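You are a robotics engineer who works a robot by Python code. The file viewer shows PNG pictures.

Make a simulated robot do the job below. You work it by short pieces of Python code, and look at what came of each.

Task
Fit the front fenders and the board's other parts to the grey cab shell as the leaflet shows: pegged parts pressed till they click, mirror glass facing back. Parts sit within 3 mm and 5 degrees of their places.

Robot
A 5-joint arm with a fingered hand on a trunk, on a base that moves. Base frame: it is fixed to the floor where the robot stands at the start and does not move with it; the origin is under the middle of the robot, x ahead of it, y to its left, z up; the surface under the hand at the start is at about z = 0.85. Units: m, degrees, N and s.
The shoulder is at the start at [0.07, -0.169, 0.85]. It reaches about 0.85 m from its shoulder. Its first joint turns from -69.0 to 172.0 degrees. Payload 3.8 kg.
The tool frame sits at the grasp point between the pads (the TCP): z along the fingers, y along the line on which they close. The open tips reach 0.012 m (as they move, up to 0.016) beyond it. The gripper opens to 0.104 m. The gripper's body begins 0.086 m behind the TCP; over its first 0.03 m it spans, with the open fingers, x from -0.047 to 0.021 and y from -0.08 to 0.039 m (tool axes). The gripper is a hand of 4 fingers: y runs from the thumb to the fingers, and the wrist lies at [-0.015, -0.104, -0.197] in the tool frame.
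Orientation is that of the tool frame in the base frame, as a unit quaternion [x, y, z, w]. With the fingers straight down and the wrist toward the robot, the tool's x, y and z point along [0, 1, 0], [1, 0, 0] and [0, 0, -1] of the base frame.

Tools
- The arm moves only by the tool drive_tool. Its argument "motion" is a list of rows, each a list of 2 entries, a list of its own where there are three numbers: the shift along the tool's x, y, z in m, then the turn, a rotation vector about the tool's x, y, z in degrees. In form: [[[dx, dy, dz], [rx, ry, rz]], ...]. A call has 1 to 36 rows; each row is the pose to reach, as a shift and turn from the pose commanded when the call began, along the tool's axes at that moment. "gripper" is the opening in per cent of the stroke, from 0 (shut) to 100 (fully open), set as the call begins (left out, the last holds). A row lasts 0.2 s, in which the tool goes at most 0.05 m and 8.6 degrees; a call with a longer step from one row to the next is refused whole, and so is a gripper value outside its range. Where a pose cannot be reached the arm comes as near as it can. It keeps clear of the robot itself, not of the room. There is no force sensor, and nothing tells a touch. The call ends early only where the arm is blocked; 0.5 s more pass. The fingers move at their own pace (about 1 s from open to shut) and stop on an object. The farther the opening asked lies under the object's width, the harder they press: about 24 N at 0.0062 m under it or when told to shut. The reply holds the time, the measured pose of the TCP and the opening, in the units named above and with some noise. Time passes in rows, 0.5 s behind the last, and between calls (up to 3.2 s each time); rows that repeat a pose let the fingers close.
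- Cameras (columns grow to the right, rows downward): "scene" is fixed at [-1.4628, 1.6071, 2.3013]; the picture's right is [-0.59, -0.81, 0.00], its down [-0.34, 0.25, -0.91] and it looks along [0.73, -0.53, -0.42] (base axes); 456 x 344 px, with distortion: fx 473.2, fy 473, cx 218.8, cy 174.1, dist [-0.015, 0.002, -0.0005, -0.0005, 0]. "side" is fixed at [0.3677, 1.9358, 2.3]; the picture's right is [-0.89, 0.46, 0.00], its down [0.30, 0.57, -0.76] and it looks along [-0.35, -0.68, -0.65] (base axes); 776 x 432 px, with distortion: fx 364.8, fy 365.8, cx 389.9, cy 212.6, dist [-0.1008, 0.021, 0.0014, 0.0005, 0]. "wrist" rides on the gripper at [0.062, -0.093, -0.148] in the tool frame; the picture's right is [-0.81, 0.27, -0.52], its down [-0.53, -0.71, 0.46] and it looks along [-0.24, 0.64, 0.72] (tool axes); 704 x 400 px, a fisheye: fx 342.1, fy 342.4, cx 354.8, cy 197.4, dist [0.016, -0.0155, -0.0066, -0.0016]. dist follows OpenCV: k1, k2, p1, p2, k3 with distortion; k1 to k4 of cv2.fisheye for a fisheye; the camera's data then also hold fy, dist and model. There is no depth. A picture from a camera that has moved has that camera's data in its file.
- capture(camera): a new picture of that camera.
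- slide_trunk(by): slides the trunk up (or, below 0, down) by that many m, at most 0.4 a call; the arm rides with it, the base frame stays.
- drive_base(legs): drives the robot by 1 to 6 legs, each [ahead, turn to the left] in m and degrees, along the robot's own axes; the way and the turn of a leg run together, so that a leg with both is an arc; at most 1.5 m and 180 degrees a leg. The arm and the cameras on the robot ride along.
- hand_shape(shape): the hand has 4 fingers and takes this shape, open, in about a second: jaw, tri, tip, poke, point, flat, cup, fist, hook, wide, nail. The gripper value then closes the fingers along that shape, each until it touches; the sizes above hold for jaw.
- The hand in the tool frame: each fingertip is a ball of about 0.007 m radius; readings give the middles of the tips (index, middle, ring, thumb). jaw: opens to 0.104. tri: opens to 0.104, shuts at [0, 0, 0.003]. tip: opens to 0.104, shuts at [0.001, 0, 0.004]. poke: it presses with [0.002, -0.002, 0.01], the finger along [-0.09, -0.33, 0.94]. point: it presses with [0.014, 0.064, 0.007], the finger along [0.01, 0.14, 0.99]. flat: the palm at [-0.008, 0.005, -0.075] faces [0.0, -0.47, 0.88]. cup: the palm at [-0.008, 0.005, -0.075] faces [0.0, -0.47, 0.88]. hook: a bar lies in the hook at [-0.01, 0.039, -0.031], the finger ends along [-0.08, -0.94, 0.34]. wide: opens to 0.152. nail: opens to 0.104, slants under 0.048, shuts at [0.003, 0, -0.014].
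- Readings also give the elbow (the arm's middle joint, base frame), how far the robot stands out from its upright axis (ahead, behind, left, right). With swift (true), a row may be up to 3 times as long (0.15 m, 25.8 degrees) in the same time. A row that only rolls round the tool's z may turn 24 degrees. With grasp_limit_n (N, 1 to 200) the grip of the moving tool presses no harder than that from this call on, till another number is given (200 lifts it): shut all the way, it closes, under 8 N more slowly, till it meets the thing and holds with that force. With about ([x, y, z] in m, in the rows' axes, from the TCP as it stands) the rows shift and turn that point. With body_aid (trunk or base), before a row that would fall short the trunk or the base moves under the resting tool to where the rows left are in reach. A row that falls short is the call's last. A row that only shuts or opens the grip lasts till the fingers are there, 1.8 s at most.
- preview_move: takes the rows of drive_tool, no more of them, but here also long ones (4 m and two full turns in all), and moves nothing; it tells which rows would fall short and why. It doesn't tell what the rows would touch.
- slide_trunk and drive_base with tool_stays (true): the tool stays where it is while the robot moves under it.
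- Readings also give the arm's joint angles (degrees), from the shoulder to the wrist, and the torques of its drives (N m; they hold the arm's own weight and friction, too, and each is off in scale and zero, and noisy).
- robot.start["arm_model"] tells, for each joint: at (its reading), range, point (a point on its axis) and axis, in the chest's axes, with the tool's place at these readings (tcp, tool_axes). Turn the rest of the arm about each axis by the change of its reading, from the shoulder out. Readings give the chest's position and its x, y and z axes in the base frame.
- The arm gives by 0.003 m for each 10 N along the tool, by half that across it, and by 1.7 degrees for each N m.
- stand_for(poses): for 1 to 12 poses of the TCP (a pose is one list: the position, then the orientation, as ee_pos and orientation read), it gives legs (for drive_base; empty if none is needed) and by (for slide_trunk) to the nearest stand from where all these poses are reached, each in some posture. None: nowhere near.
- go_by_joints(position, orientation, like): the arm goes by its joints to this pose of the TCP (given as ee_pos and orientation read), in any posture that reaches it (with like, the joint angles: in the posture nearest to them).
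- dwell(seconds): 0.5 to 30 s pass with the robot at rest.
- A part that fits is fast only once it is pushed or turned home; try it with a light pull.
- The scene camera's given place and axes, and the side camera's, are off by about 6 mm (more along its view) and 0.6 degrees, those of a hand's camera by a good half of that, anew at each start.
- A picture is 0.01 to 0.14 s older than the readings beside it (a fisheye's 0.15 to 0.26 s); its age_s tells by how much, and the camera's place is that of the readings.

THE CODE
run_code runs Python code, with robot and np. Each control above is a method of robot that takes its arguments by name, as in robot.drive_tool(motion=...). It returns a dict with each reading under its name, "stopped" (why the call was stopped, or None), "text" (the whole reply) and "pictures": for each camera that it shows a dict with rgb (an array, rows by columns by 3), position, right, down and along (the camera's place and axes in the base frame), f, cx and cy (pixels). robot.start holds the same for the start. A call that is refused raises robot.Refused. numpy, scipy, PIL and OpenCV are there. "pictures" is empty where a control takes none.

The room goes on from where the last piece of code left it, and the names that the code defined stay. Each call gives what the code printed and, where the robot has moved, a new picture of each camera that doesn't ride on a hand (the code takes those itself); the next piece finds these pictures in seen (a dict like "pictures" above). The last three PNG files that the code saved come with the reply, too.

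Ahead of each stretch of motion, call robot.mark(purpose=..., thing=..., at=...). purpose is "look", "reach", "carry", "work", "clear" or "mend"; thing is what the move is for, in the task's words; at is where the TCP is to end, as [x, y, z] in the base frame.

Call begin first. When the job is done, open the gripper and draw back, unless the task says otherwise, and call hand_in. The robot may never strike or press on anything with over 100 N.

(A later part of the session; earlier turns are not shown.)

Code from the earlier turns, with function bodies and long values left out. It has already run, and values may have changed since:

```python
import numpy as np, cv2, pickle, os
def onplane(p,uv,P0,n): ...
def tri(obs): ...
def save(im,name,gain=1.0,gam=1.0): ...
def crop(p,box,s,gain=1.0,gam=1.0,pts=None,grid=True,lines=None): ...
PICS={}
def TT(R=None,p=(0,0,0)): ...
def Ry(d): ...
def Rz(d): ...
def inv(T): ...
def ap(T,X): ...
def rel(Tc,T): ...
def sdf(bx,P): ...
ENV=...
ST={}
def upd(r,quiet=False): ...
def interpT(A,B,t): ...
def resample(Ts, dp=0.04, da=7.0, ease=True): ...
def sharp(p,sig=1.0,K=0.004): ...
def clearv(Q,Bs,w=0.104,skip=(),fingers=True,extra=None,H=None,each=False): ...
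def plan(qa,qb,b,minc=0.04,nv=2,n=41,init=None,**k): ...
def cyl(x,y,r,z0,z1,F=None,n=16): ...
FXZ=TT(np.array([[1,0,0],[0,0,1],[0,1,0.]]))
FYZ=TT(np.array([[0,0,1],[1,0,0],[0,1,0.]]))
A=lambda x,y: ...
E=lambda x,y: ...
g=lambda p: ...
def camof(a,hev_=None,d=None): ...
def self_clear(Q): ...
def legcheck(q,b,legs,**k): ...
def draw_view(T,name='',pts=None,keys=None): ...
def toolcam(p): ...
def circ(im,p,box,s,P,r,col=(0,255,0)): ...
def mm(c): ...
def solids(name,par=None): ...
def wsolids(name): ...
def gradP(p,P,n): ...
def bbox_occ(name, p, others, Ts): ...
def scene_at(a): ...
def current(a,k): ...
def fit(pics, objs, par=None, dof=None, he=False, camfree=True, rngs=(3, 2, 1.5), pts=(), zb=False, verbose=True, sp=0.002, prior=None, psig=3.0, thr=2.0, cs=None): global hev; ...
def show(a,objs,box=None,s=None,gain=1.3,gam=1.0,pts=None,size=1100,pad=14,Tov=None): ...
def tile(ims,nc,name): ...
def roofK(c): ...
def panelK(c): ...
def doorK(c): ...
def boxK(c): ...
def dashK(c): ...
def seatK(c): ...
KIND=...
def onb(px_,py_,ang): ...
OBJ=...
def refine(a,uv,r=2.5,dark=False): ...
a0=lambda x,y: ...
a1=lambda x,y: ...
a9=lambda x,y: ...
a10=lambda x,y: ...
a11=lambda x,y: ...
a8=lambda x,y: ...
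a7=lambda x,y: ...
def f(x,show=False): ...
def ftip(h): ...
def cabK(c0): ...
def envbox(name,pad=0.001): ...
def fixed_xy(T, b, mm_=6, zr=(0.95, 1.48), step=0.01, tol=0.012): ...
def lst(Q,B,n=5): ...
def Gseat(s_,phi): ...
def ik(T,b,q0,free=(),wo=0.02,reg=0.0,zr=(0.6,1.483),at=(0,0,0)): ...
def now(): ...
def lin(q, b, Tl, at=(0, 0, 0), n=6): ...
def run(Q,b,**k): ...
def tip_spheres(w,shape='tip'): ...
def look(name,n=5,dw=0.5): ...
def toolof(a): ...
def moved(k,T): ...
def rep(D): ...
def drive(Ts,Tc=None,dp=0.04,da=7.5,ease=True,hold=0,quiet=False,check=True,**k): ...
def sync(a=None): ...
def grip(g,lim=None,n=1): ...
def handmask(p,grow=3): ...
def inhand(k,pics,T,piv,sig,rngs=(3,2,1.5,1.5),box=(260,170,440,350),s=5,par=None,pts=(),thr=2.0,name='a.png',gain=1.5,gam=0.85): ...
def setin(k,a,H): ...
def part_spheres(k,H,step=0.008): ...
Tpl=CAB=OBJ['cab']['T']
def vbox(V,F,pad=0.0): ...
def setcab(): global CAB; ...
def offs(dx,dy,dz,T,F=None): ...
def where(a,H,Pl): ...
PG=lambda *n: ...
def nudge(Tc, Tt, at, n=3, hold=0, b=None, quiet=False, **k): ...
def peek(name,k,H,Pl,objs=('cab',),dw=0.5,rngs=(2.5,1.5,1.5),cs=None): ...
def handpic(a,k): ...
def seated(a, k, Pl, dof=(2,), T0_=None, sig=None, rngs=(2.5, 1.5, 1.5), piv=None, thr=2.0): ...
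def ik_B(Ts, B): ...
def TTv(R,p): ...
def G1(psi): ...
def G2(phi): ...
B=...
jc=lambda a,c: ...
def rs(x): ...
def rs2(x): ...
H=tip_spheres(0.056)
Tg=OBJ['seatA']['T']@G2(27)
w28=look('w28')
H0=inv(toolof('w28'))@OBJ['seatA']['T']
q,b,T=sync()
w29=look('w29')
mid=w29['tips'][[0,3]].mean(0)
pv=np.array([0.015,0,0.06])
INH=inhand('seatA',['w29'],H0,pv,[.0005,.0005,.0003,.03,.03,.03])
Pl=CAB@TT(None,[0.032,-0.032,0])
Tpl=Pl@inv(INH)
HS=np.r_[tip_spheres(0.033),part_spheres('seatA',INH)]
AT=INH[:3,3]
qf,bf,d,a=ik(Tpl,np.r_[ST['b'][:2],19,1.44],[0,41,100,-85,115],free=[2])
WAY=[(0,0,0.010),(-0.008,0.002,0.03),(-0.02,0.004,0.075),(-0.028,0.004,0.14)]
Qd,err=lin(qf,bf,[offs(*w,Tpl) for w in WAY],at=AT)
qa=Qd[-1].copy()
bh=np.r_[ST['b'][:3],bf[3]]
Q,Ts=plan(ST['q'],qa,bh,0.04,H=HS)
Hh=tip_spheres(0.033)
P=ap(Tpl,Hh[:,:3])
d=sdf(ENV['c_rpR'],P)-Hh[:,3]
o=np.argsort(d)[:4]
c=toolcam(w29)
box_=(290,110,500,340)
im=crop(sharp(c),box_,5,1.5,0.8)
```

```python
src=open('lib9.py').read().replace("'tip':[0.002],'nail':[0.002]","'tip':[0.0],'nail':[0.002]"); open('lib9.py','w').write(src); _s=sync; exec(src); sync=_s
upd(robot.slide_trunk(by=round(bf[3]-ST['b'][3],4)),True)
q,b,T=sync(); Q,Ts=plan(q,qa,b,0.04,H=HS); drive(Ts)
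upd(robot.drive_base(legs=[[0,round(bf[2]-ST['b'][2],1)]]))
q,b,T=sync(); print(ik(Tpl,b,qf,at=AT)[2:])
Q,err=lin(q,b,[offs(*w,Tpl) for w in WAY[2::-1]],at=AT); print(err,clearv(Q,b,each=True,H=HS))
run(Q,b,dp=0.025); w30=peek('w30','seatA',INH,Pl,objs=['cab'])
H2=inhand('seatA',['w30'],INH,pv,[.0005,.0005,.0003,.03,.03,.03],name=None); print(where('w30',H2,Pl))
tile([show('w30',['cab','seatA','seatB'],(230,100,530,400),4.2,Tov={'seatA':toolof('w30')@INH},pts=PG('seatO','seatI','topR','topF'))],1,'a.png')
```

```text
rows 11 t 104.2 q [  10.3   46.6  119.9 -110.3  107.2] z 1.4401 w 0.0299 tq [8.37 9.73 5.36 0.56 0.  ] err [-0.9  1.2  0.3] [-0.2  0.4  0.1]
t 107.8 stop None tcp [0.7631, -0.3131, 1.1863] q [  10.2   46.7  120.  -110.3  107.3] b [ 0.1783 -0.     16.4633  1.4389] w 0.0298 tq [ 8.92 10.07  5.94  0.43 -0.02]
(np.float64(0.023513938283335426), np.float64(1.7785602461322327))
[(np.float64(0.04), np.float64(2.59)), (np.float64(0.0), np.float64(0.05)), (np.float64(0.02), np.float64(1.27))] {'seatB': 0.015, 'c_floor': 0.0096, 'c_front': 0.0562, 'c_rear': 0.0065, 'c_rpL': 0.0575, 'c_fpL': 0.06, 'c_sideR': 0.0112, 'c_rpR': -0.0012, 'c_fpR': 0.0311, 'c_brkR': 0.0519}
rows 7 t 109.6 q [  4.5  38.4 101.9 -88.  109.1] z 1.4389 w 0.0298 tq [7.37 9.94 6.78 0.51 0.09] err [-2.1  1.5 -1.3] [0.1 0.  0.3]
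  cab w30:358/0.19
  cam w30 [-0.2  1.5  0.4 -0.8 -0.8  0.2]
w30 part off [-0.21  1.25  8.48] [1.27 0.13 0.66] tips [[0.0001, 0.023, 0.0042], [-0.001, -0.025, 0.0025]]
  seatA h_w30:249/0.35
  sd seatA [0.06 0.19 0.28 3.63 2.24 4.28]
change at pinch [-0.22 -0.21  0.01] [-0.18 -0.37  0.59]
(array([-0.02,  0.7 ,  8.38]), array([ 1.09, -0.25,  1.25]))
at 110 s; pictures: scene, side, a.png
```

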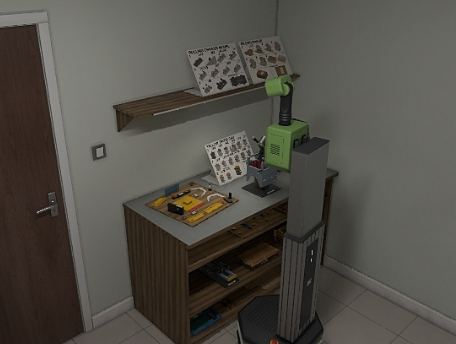

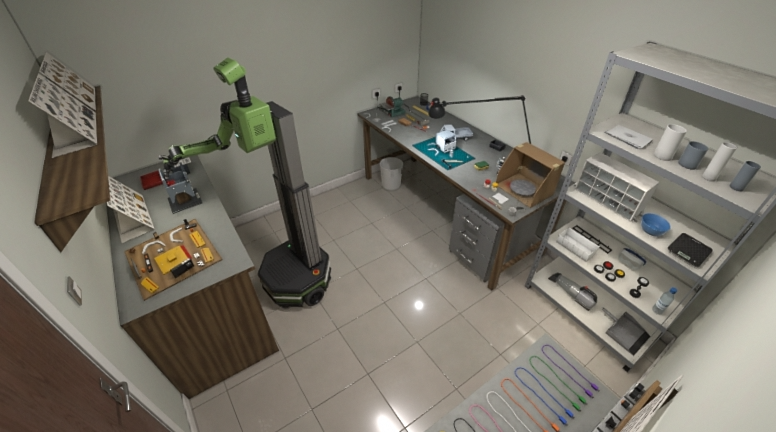

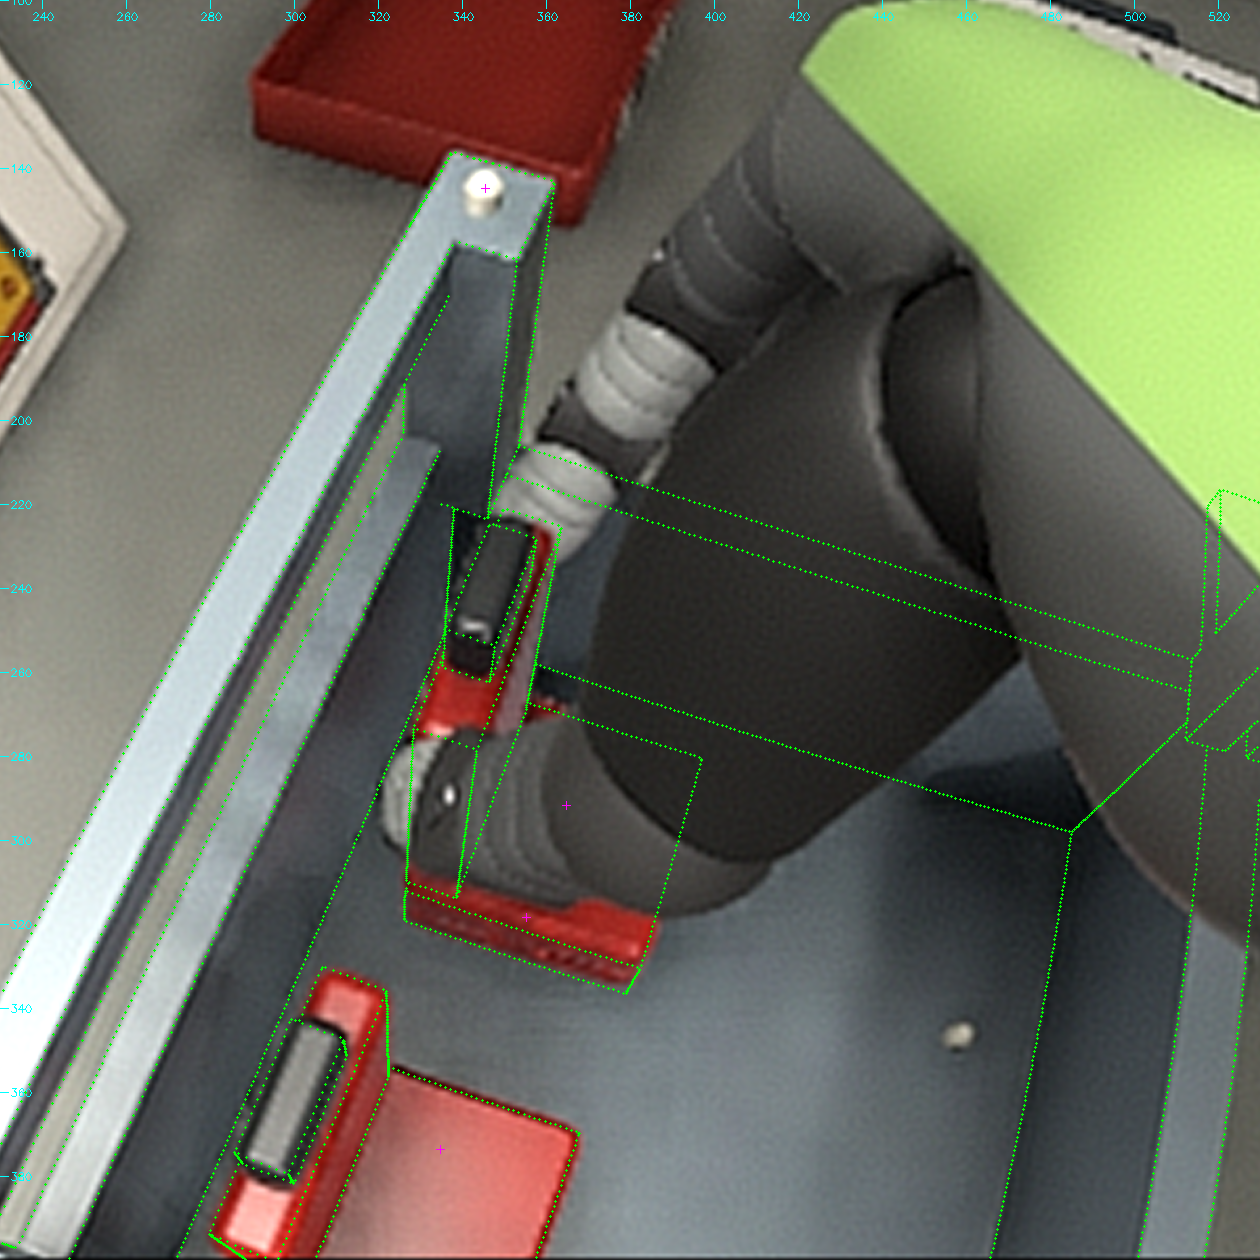

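```python
INH=interpT(INH,H2,0.7); Tpl=Pl@inv(INH); AT=INH[:3,3]
q,b,T=sync('w30'); ST['bb']=b
print(ik(Tpl,b,qf,at=AT),ik(Tpl,b,qf,free=[3]))
print(robot.preview_move(motion=[rel(T,offs(0,0,0.007,Tpl)),rel(T,Tpl)])['text'])
```

```text
(array([  4.8277,  37.7344, 100.1385, -86.8183, 109.086 ]), array([ 0.1787,  0.0005, 16.301 ,  1.4389]), np.float64(0.023671612583795142), np.float64(1.789012341309979)) (array([  6.6596,  39.2642, 104.7499, -93.2662, 108.1777]), array([ 0.1787,  0.0005, 16.301 ,  1.4028]), np.float64(1.766415074115111e-11), np.float64(3.944405414578504e-12))
would fall short: row 2 (row 2: the arm can't take that pose from this posture; short by 0.007 m and 1.0 degrees; no clear posture reaches the last pose from here; with body_aid the robot looks for a place from which the rows are in reach)
fingertips at the last pose, as now bent (base frame): [[0.788, -0.331, 1.035], [0.75, -0.314, 1.089], [0.732, -0.316, 1.088], [0.78, -0.286, 1.037]]
at 110 s; pictures: scene, side
```

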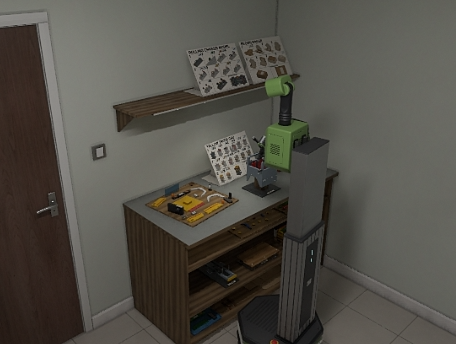

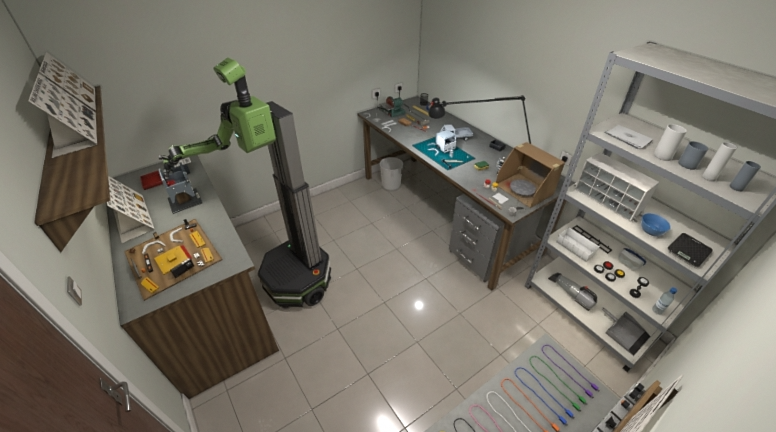

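```python
robot.mark(purpose='work',thing='seat',at=Tpl[:3,3].tolist())
Tc=nudge(T,[offs(0,0,0.006,Tpl),offs(0,0,-0.002,Tpl)],AT,n=2)
w31=peek('w31','seatA',INH,Pl,objs=['cab','seatB']); seated('w31','seatA',Pl)
tile([show(a,['cab','seatA'],(280,200,420,360),6,Tov={'seatA':T_}) for a,T_ in (('w30',toolof('w30')@INH),('w31',Pl))],2,'a.png')
```

```text
nudge [(np.float64(0.02), np.float64(1.48)), (np.float64(0.02), np.float64(1.89))] t 111.3 None w 0.03 tq [ 3.03  6.52  3.88 -0.77 -0.21] z 1.4399 []
  cab w31:341/0.20
  seatB w31:107/0.75
  cam w31 [0.  1.  0.1 0.5 0.1 0.9]
w31 part off [ 2.23 -0.33  3.67] [ 1.47 -0.42  0.52] tips [[0.0002, 0.0221, 0.0028], [0.0, -0.0236, 0.0023]]
w31 seatA seated [ 0.    0.   -0.12] [0. 0. 0.] n 149 res 0.91
at 112 s; pictures: scene, side, a.png
```

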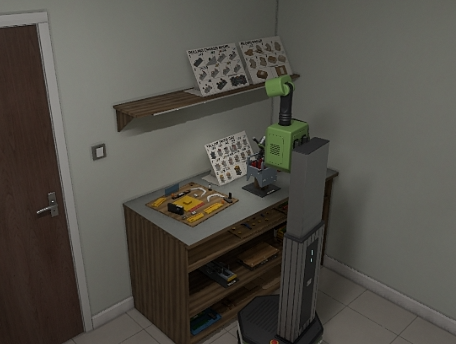

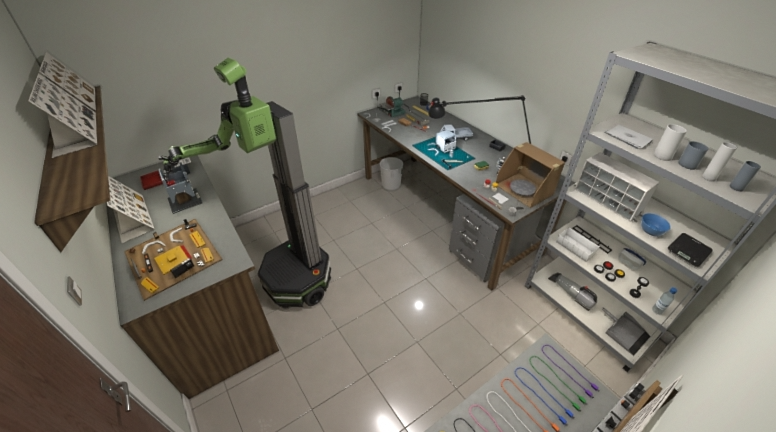

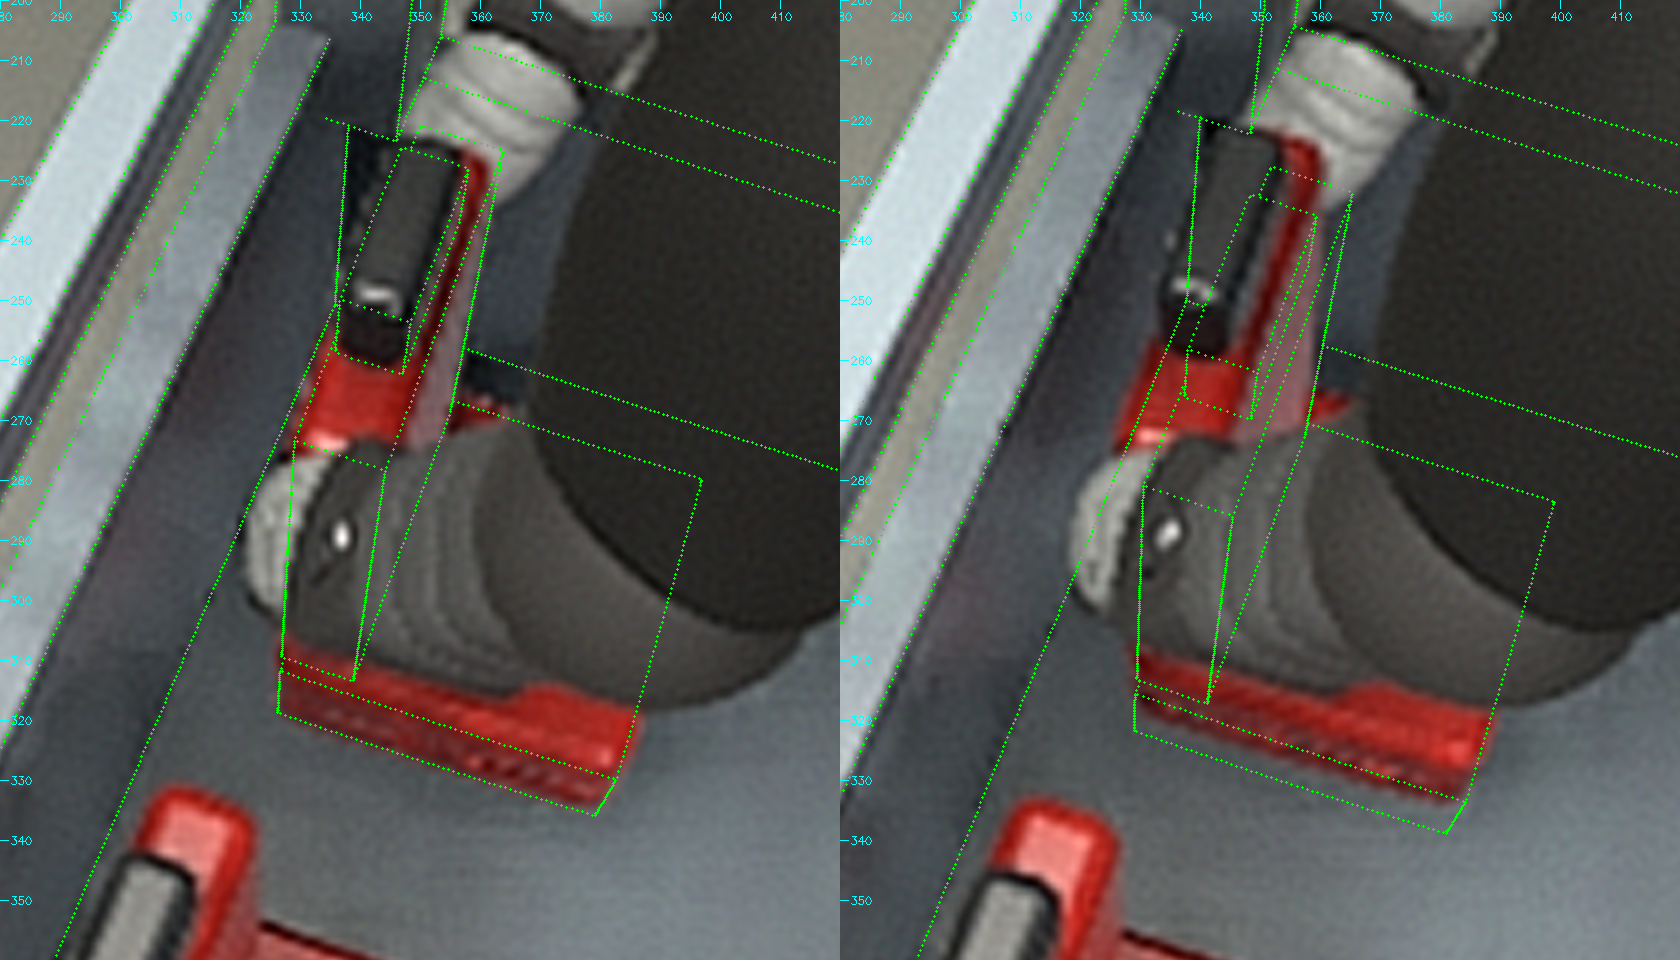

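```python
robot.mark(purpose='mend',thing='seat',at=Tpl[:3,3].tolist())
Tc=nudge(Tc,offs(0,0,0.0045,Tpl),AT,n=1)
w32=peek('w32','seatA',INH,Pl,objs=['cab','seatB'])
def seated(a,k,Pl,dof=(2,),T0_=None,sig=None,rngs=(2.5,1.5,1.5),piv=None,thr=2.0,use=None):
    p=PICS[a]; sk=p.get('skip',set()); p['skip']=set(sk)-{k}; keep=OBJ[k]['T']; OBJ[k]['T']=(Pl if T0_ is None else T0_).copy(); sc=p['scene'][k]; p['scene'][k]=(OBJ[k].get('ver',0),OBJ[k]['T'].copy())
    if piv is not None: OBJ[k]['piv']=np.array(piv)
    OBJ[k]['use']=use
    st=fit([a],[k],dof={k:list(dof)},camfree=False,rngs=rngs,sp=0.001,prior={k:sig or [.002,.002,.003,.05,.05,.05]},verbose=False,thr=thr); p['skip']=sk; OBJ[k].pop('piv',None); OBJ[k].pop('use')
    r=np.concatenate(st[(a,k)]) if (a,k) in st else np.zeros(1); out=OBJ[k]['T']; OBJ[k]['T']=keep; p['scene'][k]=sc; print(a,k,'seated',*rep(inv(Pl)@out),'n',len(r),'res %.2f'%np.median(np.abs(r))); return out
PlL=CAB@TT(None,[0.032,0.032,0])
for a in ('w19','w21'): fit([a],['cab'],cs=[.001]*3+[.002]*3,verbose=False); seated(a,'seatB',PlL,dof=(0,1,3,4,5))
S31=seated('w31','seatA',Pl,dof=(0,1,3,4,5),T0_=Pl@TT(Ry(3),[0,-0.001,0.005]),rngs=(3,2,1.5,1.5))
S32=seated('w32','seatA',Pl,dof=(0,1,3,4,5),T0_=Pl@TT(Ry(2),[0,-0.001,0.0055]),rngs=(3,2,1.5,1.5))
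tile([show(a,['cab','seatA'],(280,200,420,360),6,Tov={'seatA':T_}) for a,T_ in (('w31',S31),('w32',S32))],2,'a.png')
```

```text
nudge [(np.float64(0.02), np.float64(1.56))] t 112.5 None w 0.0299 tq [ 7.43  9.84  6.75  0.45 -0.03] z 1.4379 []
  cab w32:340/0.19
  seatB w32:106/0.88
  cam w32 [-1.4  0.8  0.4 -0.5 -1.7  0.5]
w32 part off [-0.08 -0.88  5.21] [1.35 0.04 0.26] tips [[0.0017, 0.0218, 0.0037], [-0.0031, -0.0243, 0.0033]]
w19 seatB seated [1.09 1.01 0.01] [ 0.25 -0.79  0.15] n 210 res 0.61
w21 seatB seated [0.65 1.14 0.  ] [ 0.43 -0.62 -0.01] n 226 res 0.47
w31 seatA seated [ 0.08 -1.18  5.  ] [0.58 2.34 0.2 ] n 254 res 0.40
w32 seatA seated [ 0.14 -3.23  5.52] [-1.46  1.3   2.39] n 227 res 0.46
at 113 s; pictures: scene, side, a.png
```

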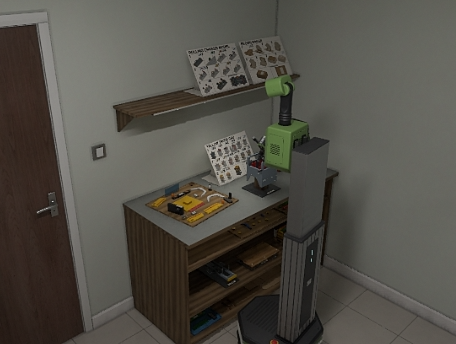

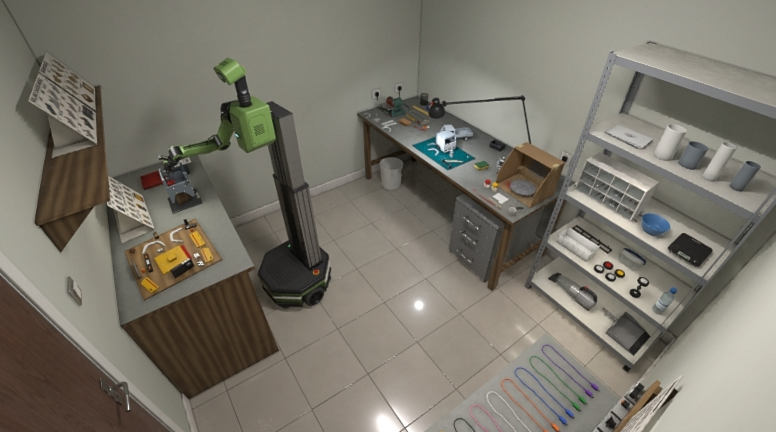

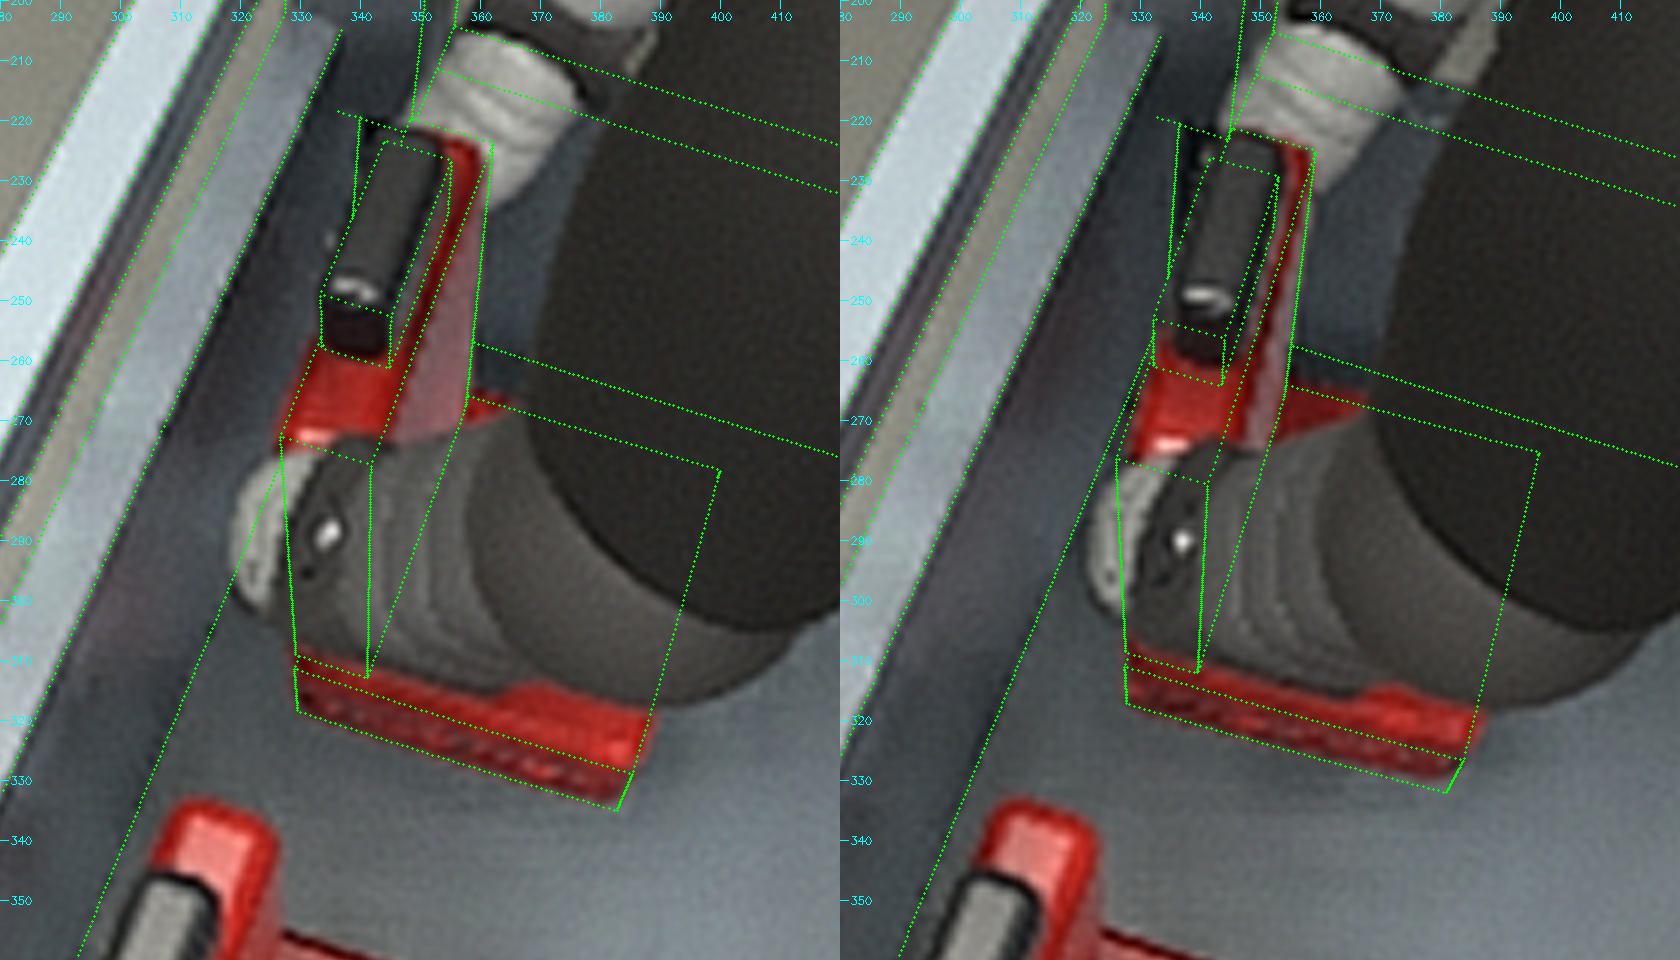

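```python
def pegsK(c0):
    c=mm(c0); k=mm(KIND['cab'][1]); S=[]; r,h=c['r'],c['h']
    def peg(a,b_,z0,sg,F=None):
        V=cyl(a,b_,r,z0,z0+sg*(h-c['ch']),F,12); W=cyl(a,b_,r,z0+sg*(h-c['ch']),z0+sg*h,None,12); W[12:,:2]=[a,b_]+(W[12:,:2]-[a,b_])*(r-c['ch'])/r
        S.append(V); S.append(W if F is None else ap(F,W))
    for s in (1,-1):
        peg(c['trx'],s*c['try'],k['zt'],1); peg(c['tfx'],s*c['tfy'],k['zt'],1); peg(c['sx'],s*c['so'],0,1); peg(c['sx'],s*c['si'],0,1)
        peg(c['mx'],s*c['mo'],k['bz1'],1); peg(c['mx'],s*c['mi'],k['bz1'],1); peg(c['dx'],c['dl'] if s>0 else c['dr'],0,1)
        for y,z in (('py','pz'),('gy','gz'),('hi','hz'),('ho','hz'),('by','bz')): peg(s*c[y],c[z],-k['hl'],-1,FYZ)
        for x,z in (('d1x','d1z'),('d2x','d2z'),('f1x','f1z'),('f2x','f2z')): peg(c[x],c[z],s*k['hw'],s,FXZ)
    return S
for a in ('w17','w22','w30'): print(a,ap(inv(CAB),onplane(camof(a),[(230+512/4.2,100+1087/4.2),(230+511/4.2,100+1147/4.2),(230+767/4.2,100+1211/4.2),(230+936/4.2,100+1196/4.2)],ap(CAB,[0,0.0778,0]),CAB[:3,1]))*1000) if a=='w17' else 0
for n,o in {'d2':[('w17',(351.9,358.8)),('w1',B(366,347)[1]),('w2',A(390,464)[1]),('w16',(150+639/3.3,60+1091/3.3))],'f2':[('w17',(351.7,373.1)),('w1',B(320,373)[1]),('w0',E(430,205)[1])],'f1':[('w17',(412.6,388.3)),('w1',B(264,545)[1]),('w0',E(398,323)[1]),('w2',A(328,665)[1])],'d1':[('w17',(452.9,384.8)),('w1',B(278,617)[1]),('w2',A(298,790)[1])]}.items():
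    X,e=tri([(camof(a),uv) for a,uv in o]); print(n,ap(inv(CAB),X)*1000,e)
print(ap(inv(CAB),onplane(camof('w8'),[(294.6,75.8),(250.3,84.2),(275.5,94.5),(248.3,98.6)],ap(CAB,[0,-0.0778,0]),CAB[:3,1]))*1000)
```

```text
w17 [[ 27.9037  77.8     40.8809]
 [ 23.5142  77.8      0.4681]
 [-20.7202  77.8     -5.2758]
 [-37.3945  77.8     28.6878]]
Traceback (most recent call last):
  File "code71", line 14, in <module>
    for n,o in {'d2':[('w17',(351.9,358.8)),('w1',B(366,347)[1]),('w2',A(390,464)[1]),('w16',(150+639/3.3,60+1091/3.3))],'f2':[('w17',(351.7,373.1)),('w1',B(320,373)[1]),('w0',E(430,205)[1])],'f1':[('w17',(412.6,388.3)),('w1',B(264,545)[1]),('w0',E(398,323)[1]),('w2',A(328,665)[1])],'d1':[('w17',(452.9,384.8)),('w1',B(278,617)[1]),('w2',A(298,790)[1])]}.items():
                                                  ~^^^^^^^^^
TypeError: 'numpy.ndarray' object is not callable
at 113 s; pictures: none, as the robot has not moved
```

```python
pA=lambda x,y:(140+x/6.5,245+y/6.5); pB=lambda x,y:(195+x/8,315+y/8); pE=lambda x,y:(250+x/3.6,150+y/3.6)
for n,o in {'d2':[('w17',(351.9,358.8)),('w1',pB(366,347)),('w2',pA(390,464)),('w16',(150+639/3.3,60+1091/3.3))],'f2':[('w17',(351.7,373.1)),('w1',pB(320,373)),('w0',pE(430,205))],'f1':[('w17',(412.6,388.3)),('w1',pB(264,545)),('w0',pE(398,323)),('w2',pA(328,665))],'d1':[('w17',(452.9,384.8)),('w1',pB(278,617)),('w2',pA(298,790))]}.items():
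    X,e=tri([(camof(a),uv) for a,uv in o]); print(n,ap(inv(CAB),X)*1000,e)
print(ap(inv(CAB),onplane(camof('w8'),[(294.6,75.8),(250.3,84.2),(275.5,94.5),(248.3,98.6)],ap(CAB,[0,-0.0778,0]),CAB[:3,1]))*1000)
KIND['pegs']=(pegsK,dict(r=2.4,h=5,ch=0.7,trx=62.8,tfx=-62.5,tfy=70,sx=32,so=42.8,si=21,mx=-62.8,mo=96.8,mi=85,dx=-44.7,dl=40,dr=-24,py=48,pz=39,gy=21.8,gz=-17,hi=48,ho=63.6,hz=-17,by=50,bz=-52,d1x=-37,d1z=28,d2x=28,d2z=40,f1x=-20.5,f1z=-5.5,f2x=24,f2z=0,**{'try':66.8}))
OBJ['pegs']=dict(kind='pegs',T=CAB.copy(),sp=0.0013)
for p in PICS.values():
    if p.get('scene') and 'cab' in p['scene']: p['scene']['pegs']=(0,CAB)
fit(['w5','w6','w7c','w8','w16','w17','w22','w30'],['pegs'],par={'pegs':True},camfree=False,rngs=(2,1.5,1.2),psig=1.0)
tile([show('w17',['pegs'],(270,230,530,400),5)],1,'a.png'); tile([show('w7c',['pegs'],(20,0,300,310),4.2)],1,'b.png')
```

```text
d2 [27.8036 77.1854 39.3   ] [ 0.1 -0.4  0.1  0.1 -0.2 -0.3 -0.1  0.4]
f2 [23.2958 77.435   0.1347] [ 0.4 -0.3  0.4 -0.2 -0.8 -0.5]
f1 [-21.0623  77.7487  -6.0029] [ 0.2  0.2  0.6 -0.1 -0.4 -0.3  0.4  0. ]
d1 [-37.4369  77.9898  28.7987] [ 0.   0.2  0.3 -0.2  0.2  0.1]
[[ 28.8042 -77.8     39.0263]
 [-36.6823 -77.8     24.4018]
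 [ 23.0685 -77.8     -1.554 ]
 [-21.9303 -77.8     -6.0878]]
  pegs w5:598/0.36 w6:614/0.56 w7c:1084/0.38 w8:888/0.42 w16:263/0.25 w17:386/0.44 w22:249/0.38 w30:97/0.38
pegs {'r': 2.0, 'h': 4.0, 'ch': -0.0, 'trx': 63.0, 'tfx': -61.9, 'tfy': 69.9, 'sx': 32.1, 'so': 42.5, 'si': 20.8, 'mx': -62.9, 'mo': 96.9, 'mi': 85.2, 'dx': -44.3, 'dl': 40.1, 'dr': -23.7, 'py': 47.9, 'pz': 39.0, 'gy': 22.0, 'gz': -17.4, 'hi': 48.1, 'ho': 64.1, 'hz': -17.3, 'by': 49.9, 'bz': -51.3, 'd1x': -37.1, 'd1z': 28.9, 'd2x': 28.1, 'd2z': 39.2, 'f1x': -20.8, 'f1z': -6.2, 'f2x': 23.2, 'f2z': -1.4, 'try': 66.9}
at 113 s; pictures: a.png, b.png
```

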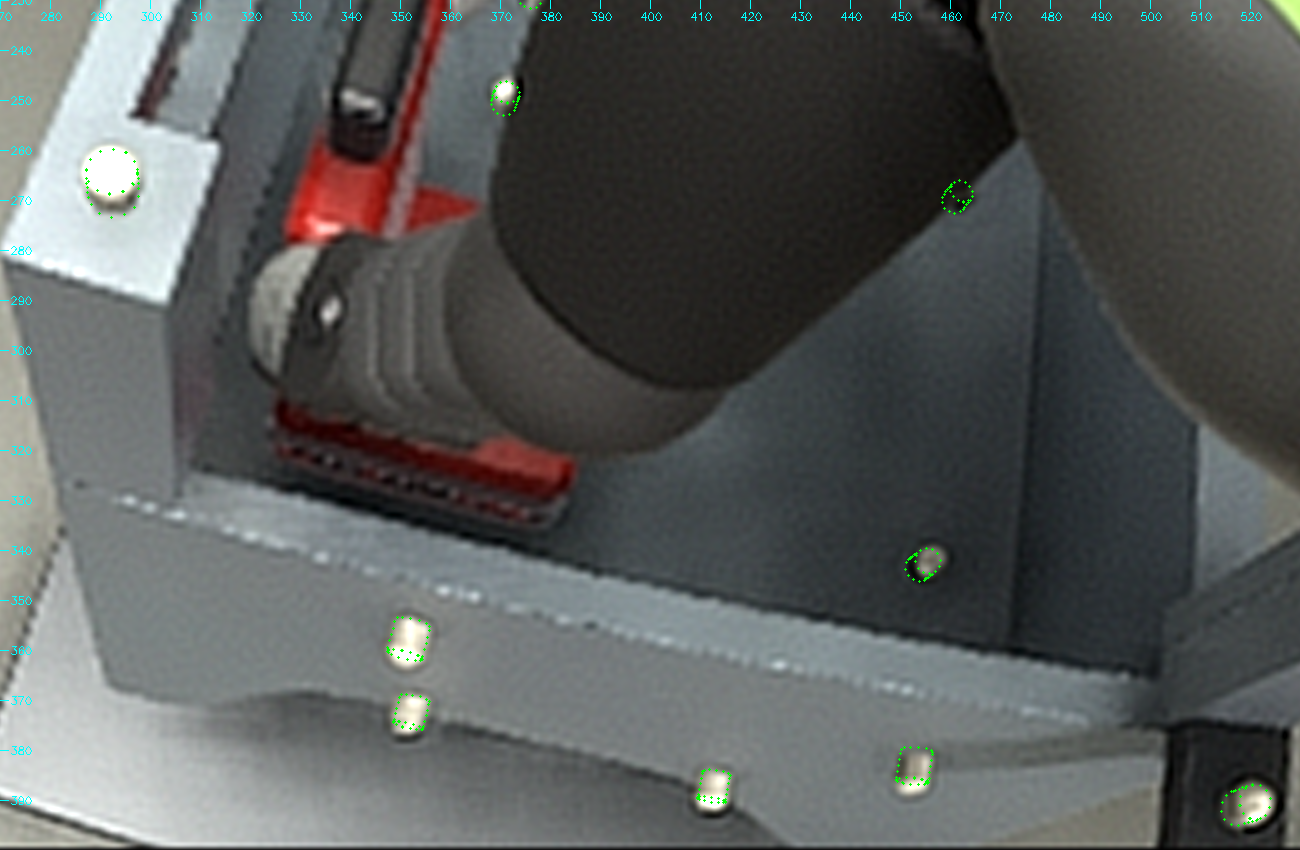

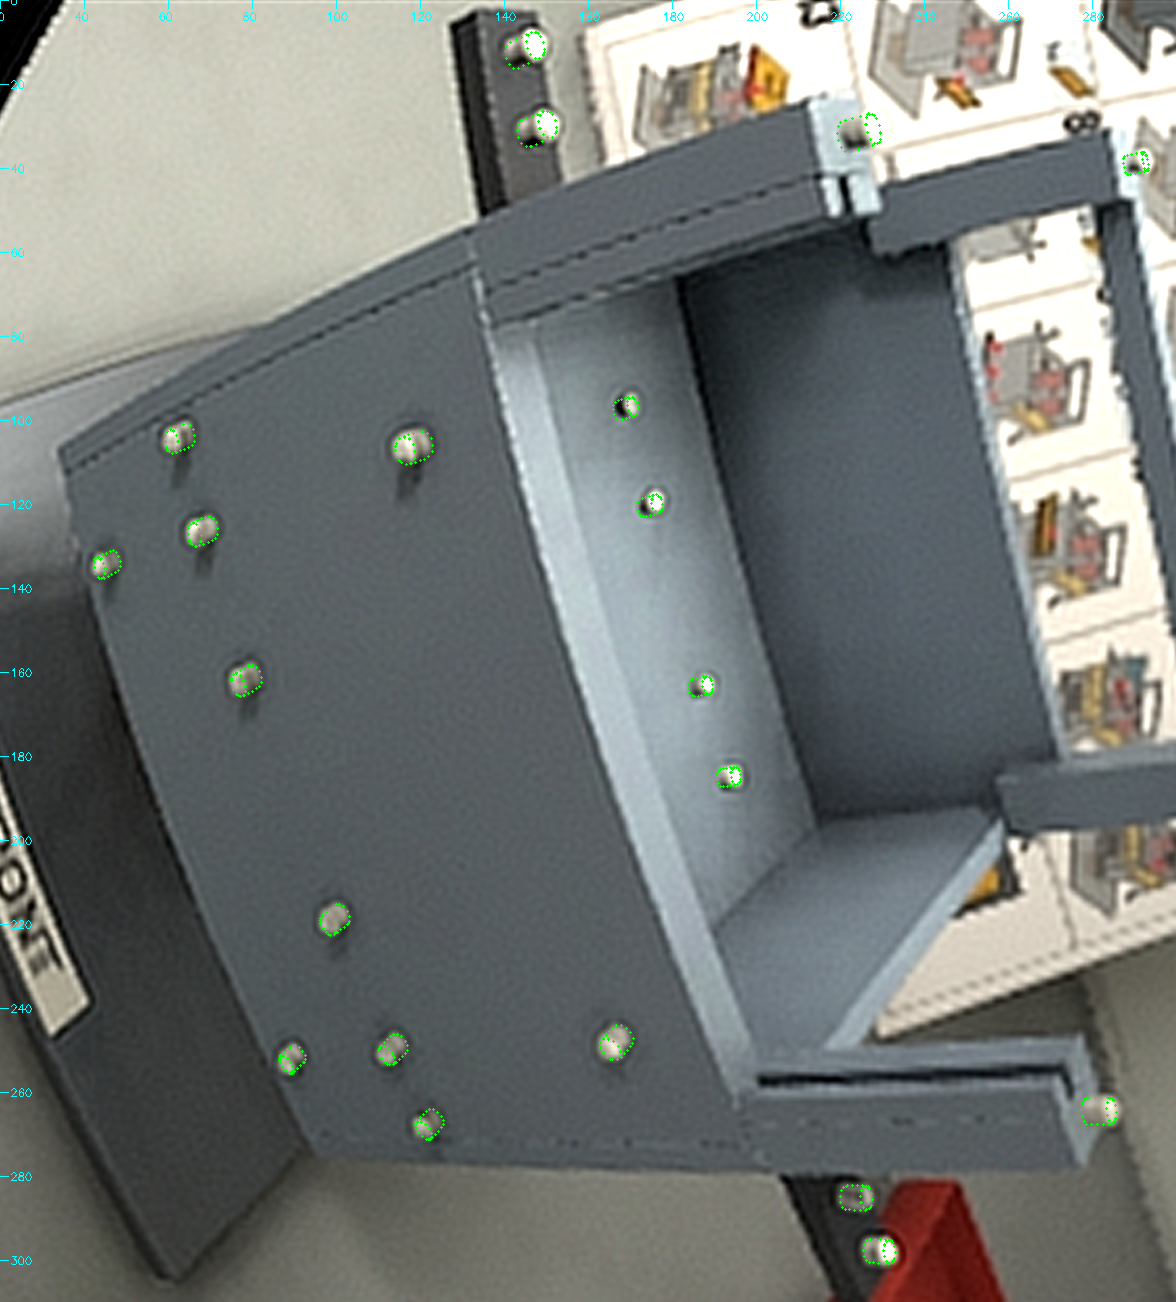

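```python
KIND['pegs'][1].update(r=2.05,h=4.3,ch=0.3)
PlL=CAB@TT(None,[0.0321,0.0317,0]); Pl=CAB@TT(None,[0.0321,-0.0317,0]); OBJ['seatB']['T']=PlL.copy()
for a in ('w21','w22'): PICS[a]['skip']=set(); PICS[a]['scene']['seatB']=(OBJ['seatB']['ver'],PlL)
for a in ('w30','w31','w32'): fit([a],['cab','pegs'],cs=[.001]*3+[.002]*3,verbose=False)
old=dict(KIND['seat'][1])
fit(['w21','w22','w30','w32'],['seatB'],par={'seat':['l','w','ch','b0','b1','bh','bw','h0','h1','hh','hw']},camfree=False,rngs=(2.5,1.5,1.5),psig=1.0,sp=0.001)
tile([show('w22',['seatB','cab'],(265,285,365,385),8),show('w30',['seatB','cab'],(270,310,370,410),8)],2,'a.png')
print({k:round(v,1) for k,v in old.items()})
```

```text
seatB w21:252/0.50 w22:545/0.32 w30:233/0.52 w32:228/0.47
seat {'l': 19.6, 'w': 18.8, 'ch': 16.7, 'b0': 10.6, 'b1': 19.3, 'bh': 67.8, 'bw': 17.0, 'h0': 12.3, 'h1': 18.6, 'hh': 77.3, 'hw': 8.5}
{'l': np.float64(18.8), 'w': np.float64(18.9), 'ch': np.float64(14.5), 'b0': np.float64(11.1), 'b1': np.float64(19.2), 'bh': np.float64(68.4), 'bw': np.float64(17.3), 'h0': np.float64(12.6), 'h1': np.float64(18.7), 'hh': np.float64(77.7), 'hw': np.float64(8.2), 'lean': 0}
at 113 s; pictures: a.png
```

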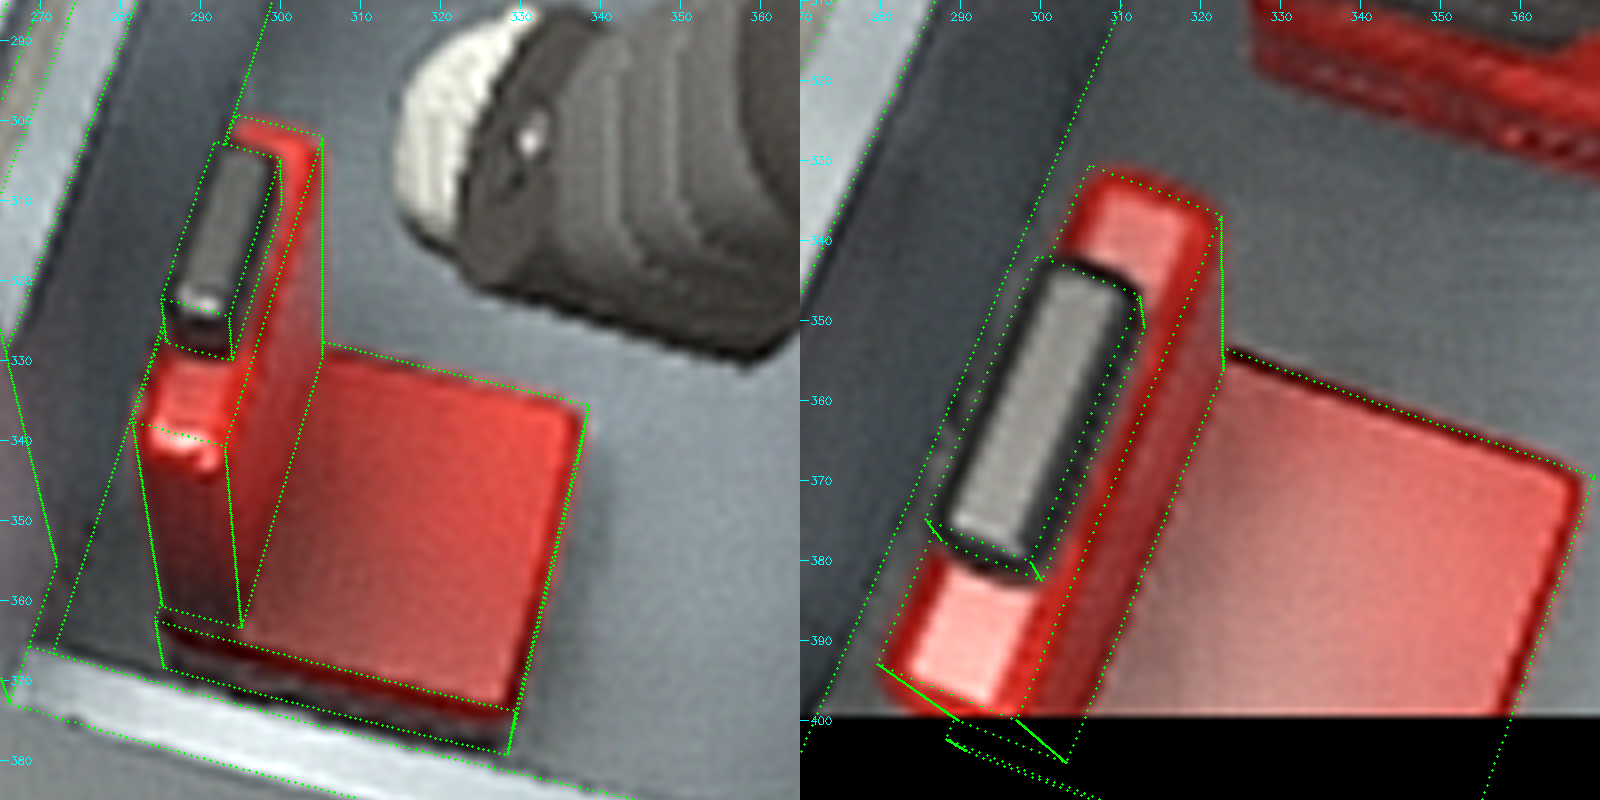

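```python
for a in ('w19','w21'): seated(a,'seatB',PlL,dof=(0,1,3,4,5))
S31=seated('w31','seatA',Pl,dof=(0,1,3,4,5),T0_=Pl@TT(Ry(3),[0,-0.001,0.0043]),rngs=(3,2,1.5,1.5))
S32=seated('w32','seatA',Pl,dof=(0,1,3,4,5),T0_=Pl@TT(Ry(1)@Rz(2),[0,-0.002,0.005]),rngs=(3,2,1.5,1.5))
for a in ('w30','w31','w32'): print(a,where(a,INH,Pl),ap(inv(Pl)@toolof(a),PICS[a]['tips'][[0,3]])*1000)
H30=inhand('seatA',['w29','w30'],INH,pv,[.0005,.0005,.0005,.03,.03,.03],name=None); print(where('w30',H30,Pl))
H32=inhand('seatA',['w32'],H30,pv,[.001,.0005,.0005,.04,.04,.04],name=None); print(where('w32',H32,Pl))
tile([show(a,['cab','seatA'],(300,210,410,345),7,Tov={'seatA':T_}) for a,T_ in (('w31',S31),('w32',toolof('w32')@H32))],2,'a.png')
```

```text
w19 seatB seated [ 0.42  0.14 -0.  ] [ 0.36 -0.13  1.17] n 237 res 0.46
w21 seatB seated [0.38 0.14 0.  ] [ 0.27 -0.24  1.12] n 264 res 0.42
w31 seatA seated [ 0.32 -1.47  4.29] [0.01 2.4  0.2 ] n 245 res 0.32
w32 seatA seated [ 1.09 -3.    4.99] [0.88 0.07 3.43] n 228 res 0.34
w30 (array([-0.17,  0.32,  8.39]), array([ 1.13, -0.12,  1.1 ])) [[ 17.1044 -25.0092  67.1325]
 [ 13.2686  22.7623  70.4895]]
w31 (array([ 2.14, -0.54,  3.63]), array([ 1.54, -0.42,  0.55])) [[ 18.2966 -25.646   63.6149]
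 [ 16.324   19.9224  66.5149]]
w32 (array([-0.14, -0.67,  5.26]), array([ 1.39, -0.  ,  0.25])) [[ 18.0544 -25.3588  65.0733]
 [ 12.2693  20.6249  65.7351]]
  seatA h_w29:228/0.34 h_w30:239/0.40
  sd seatA [0.05 0.23 0.42 2.92 2.01 3.08]
change at pinch [ 0.42 -0.32 -0.06] [ 0.7  -0.14 -0.08]
(array([0.39, 0.76, 8.31]), array([ 1.83, -0.25,  1.01]))
  seatA h_w32:188/0.40
  sd seatA [0.07 0.25 0.44 6.48 4.13 5.84]
change at pinch [ 0.78  0.12 -0.15] [ 1.15 -0.18  2.19]
(array([1.38, 0.53, 5.02]), array([ 3.24, -0.35,  2.35]))
at 113 s; pictures: a.png
```

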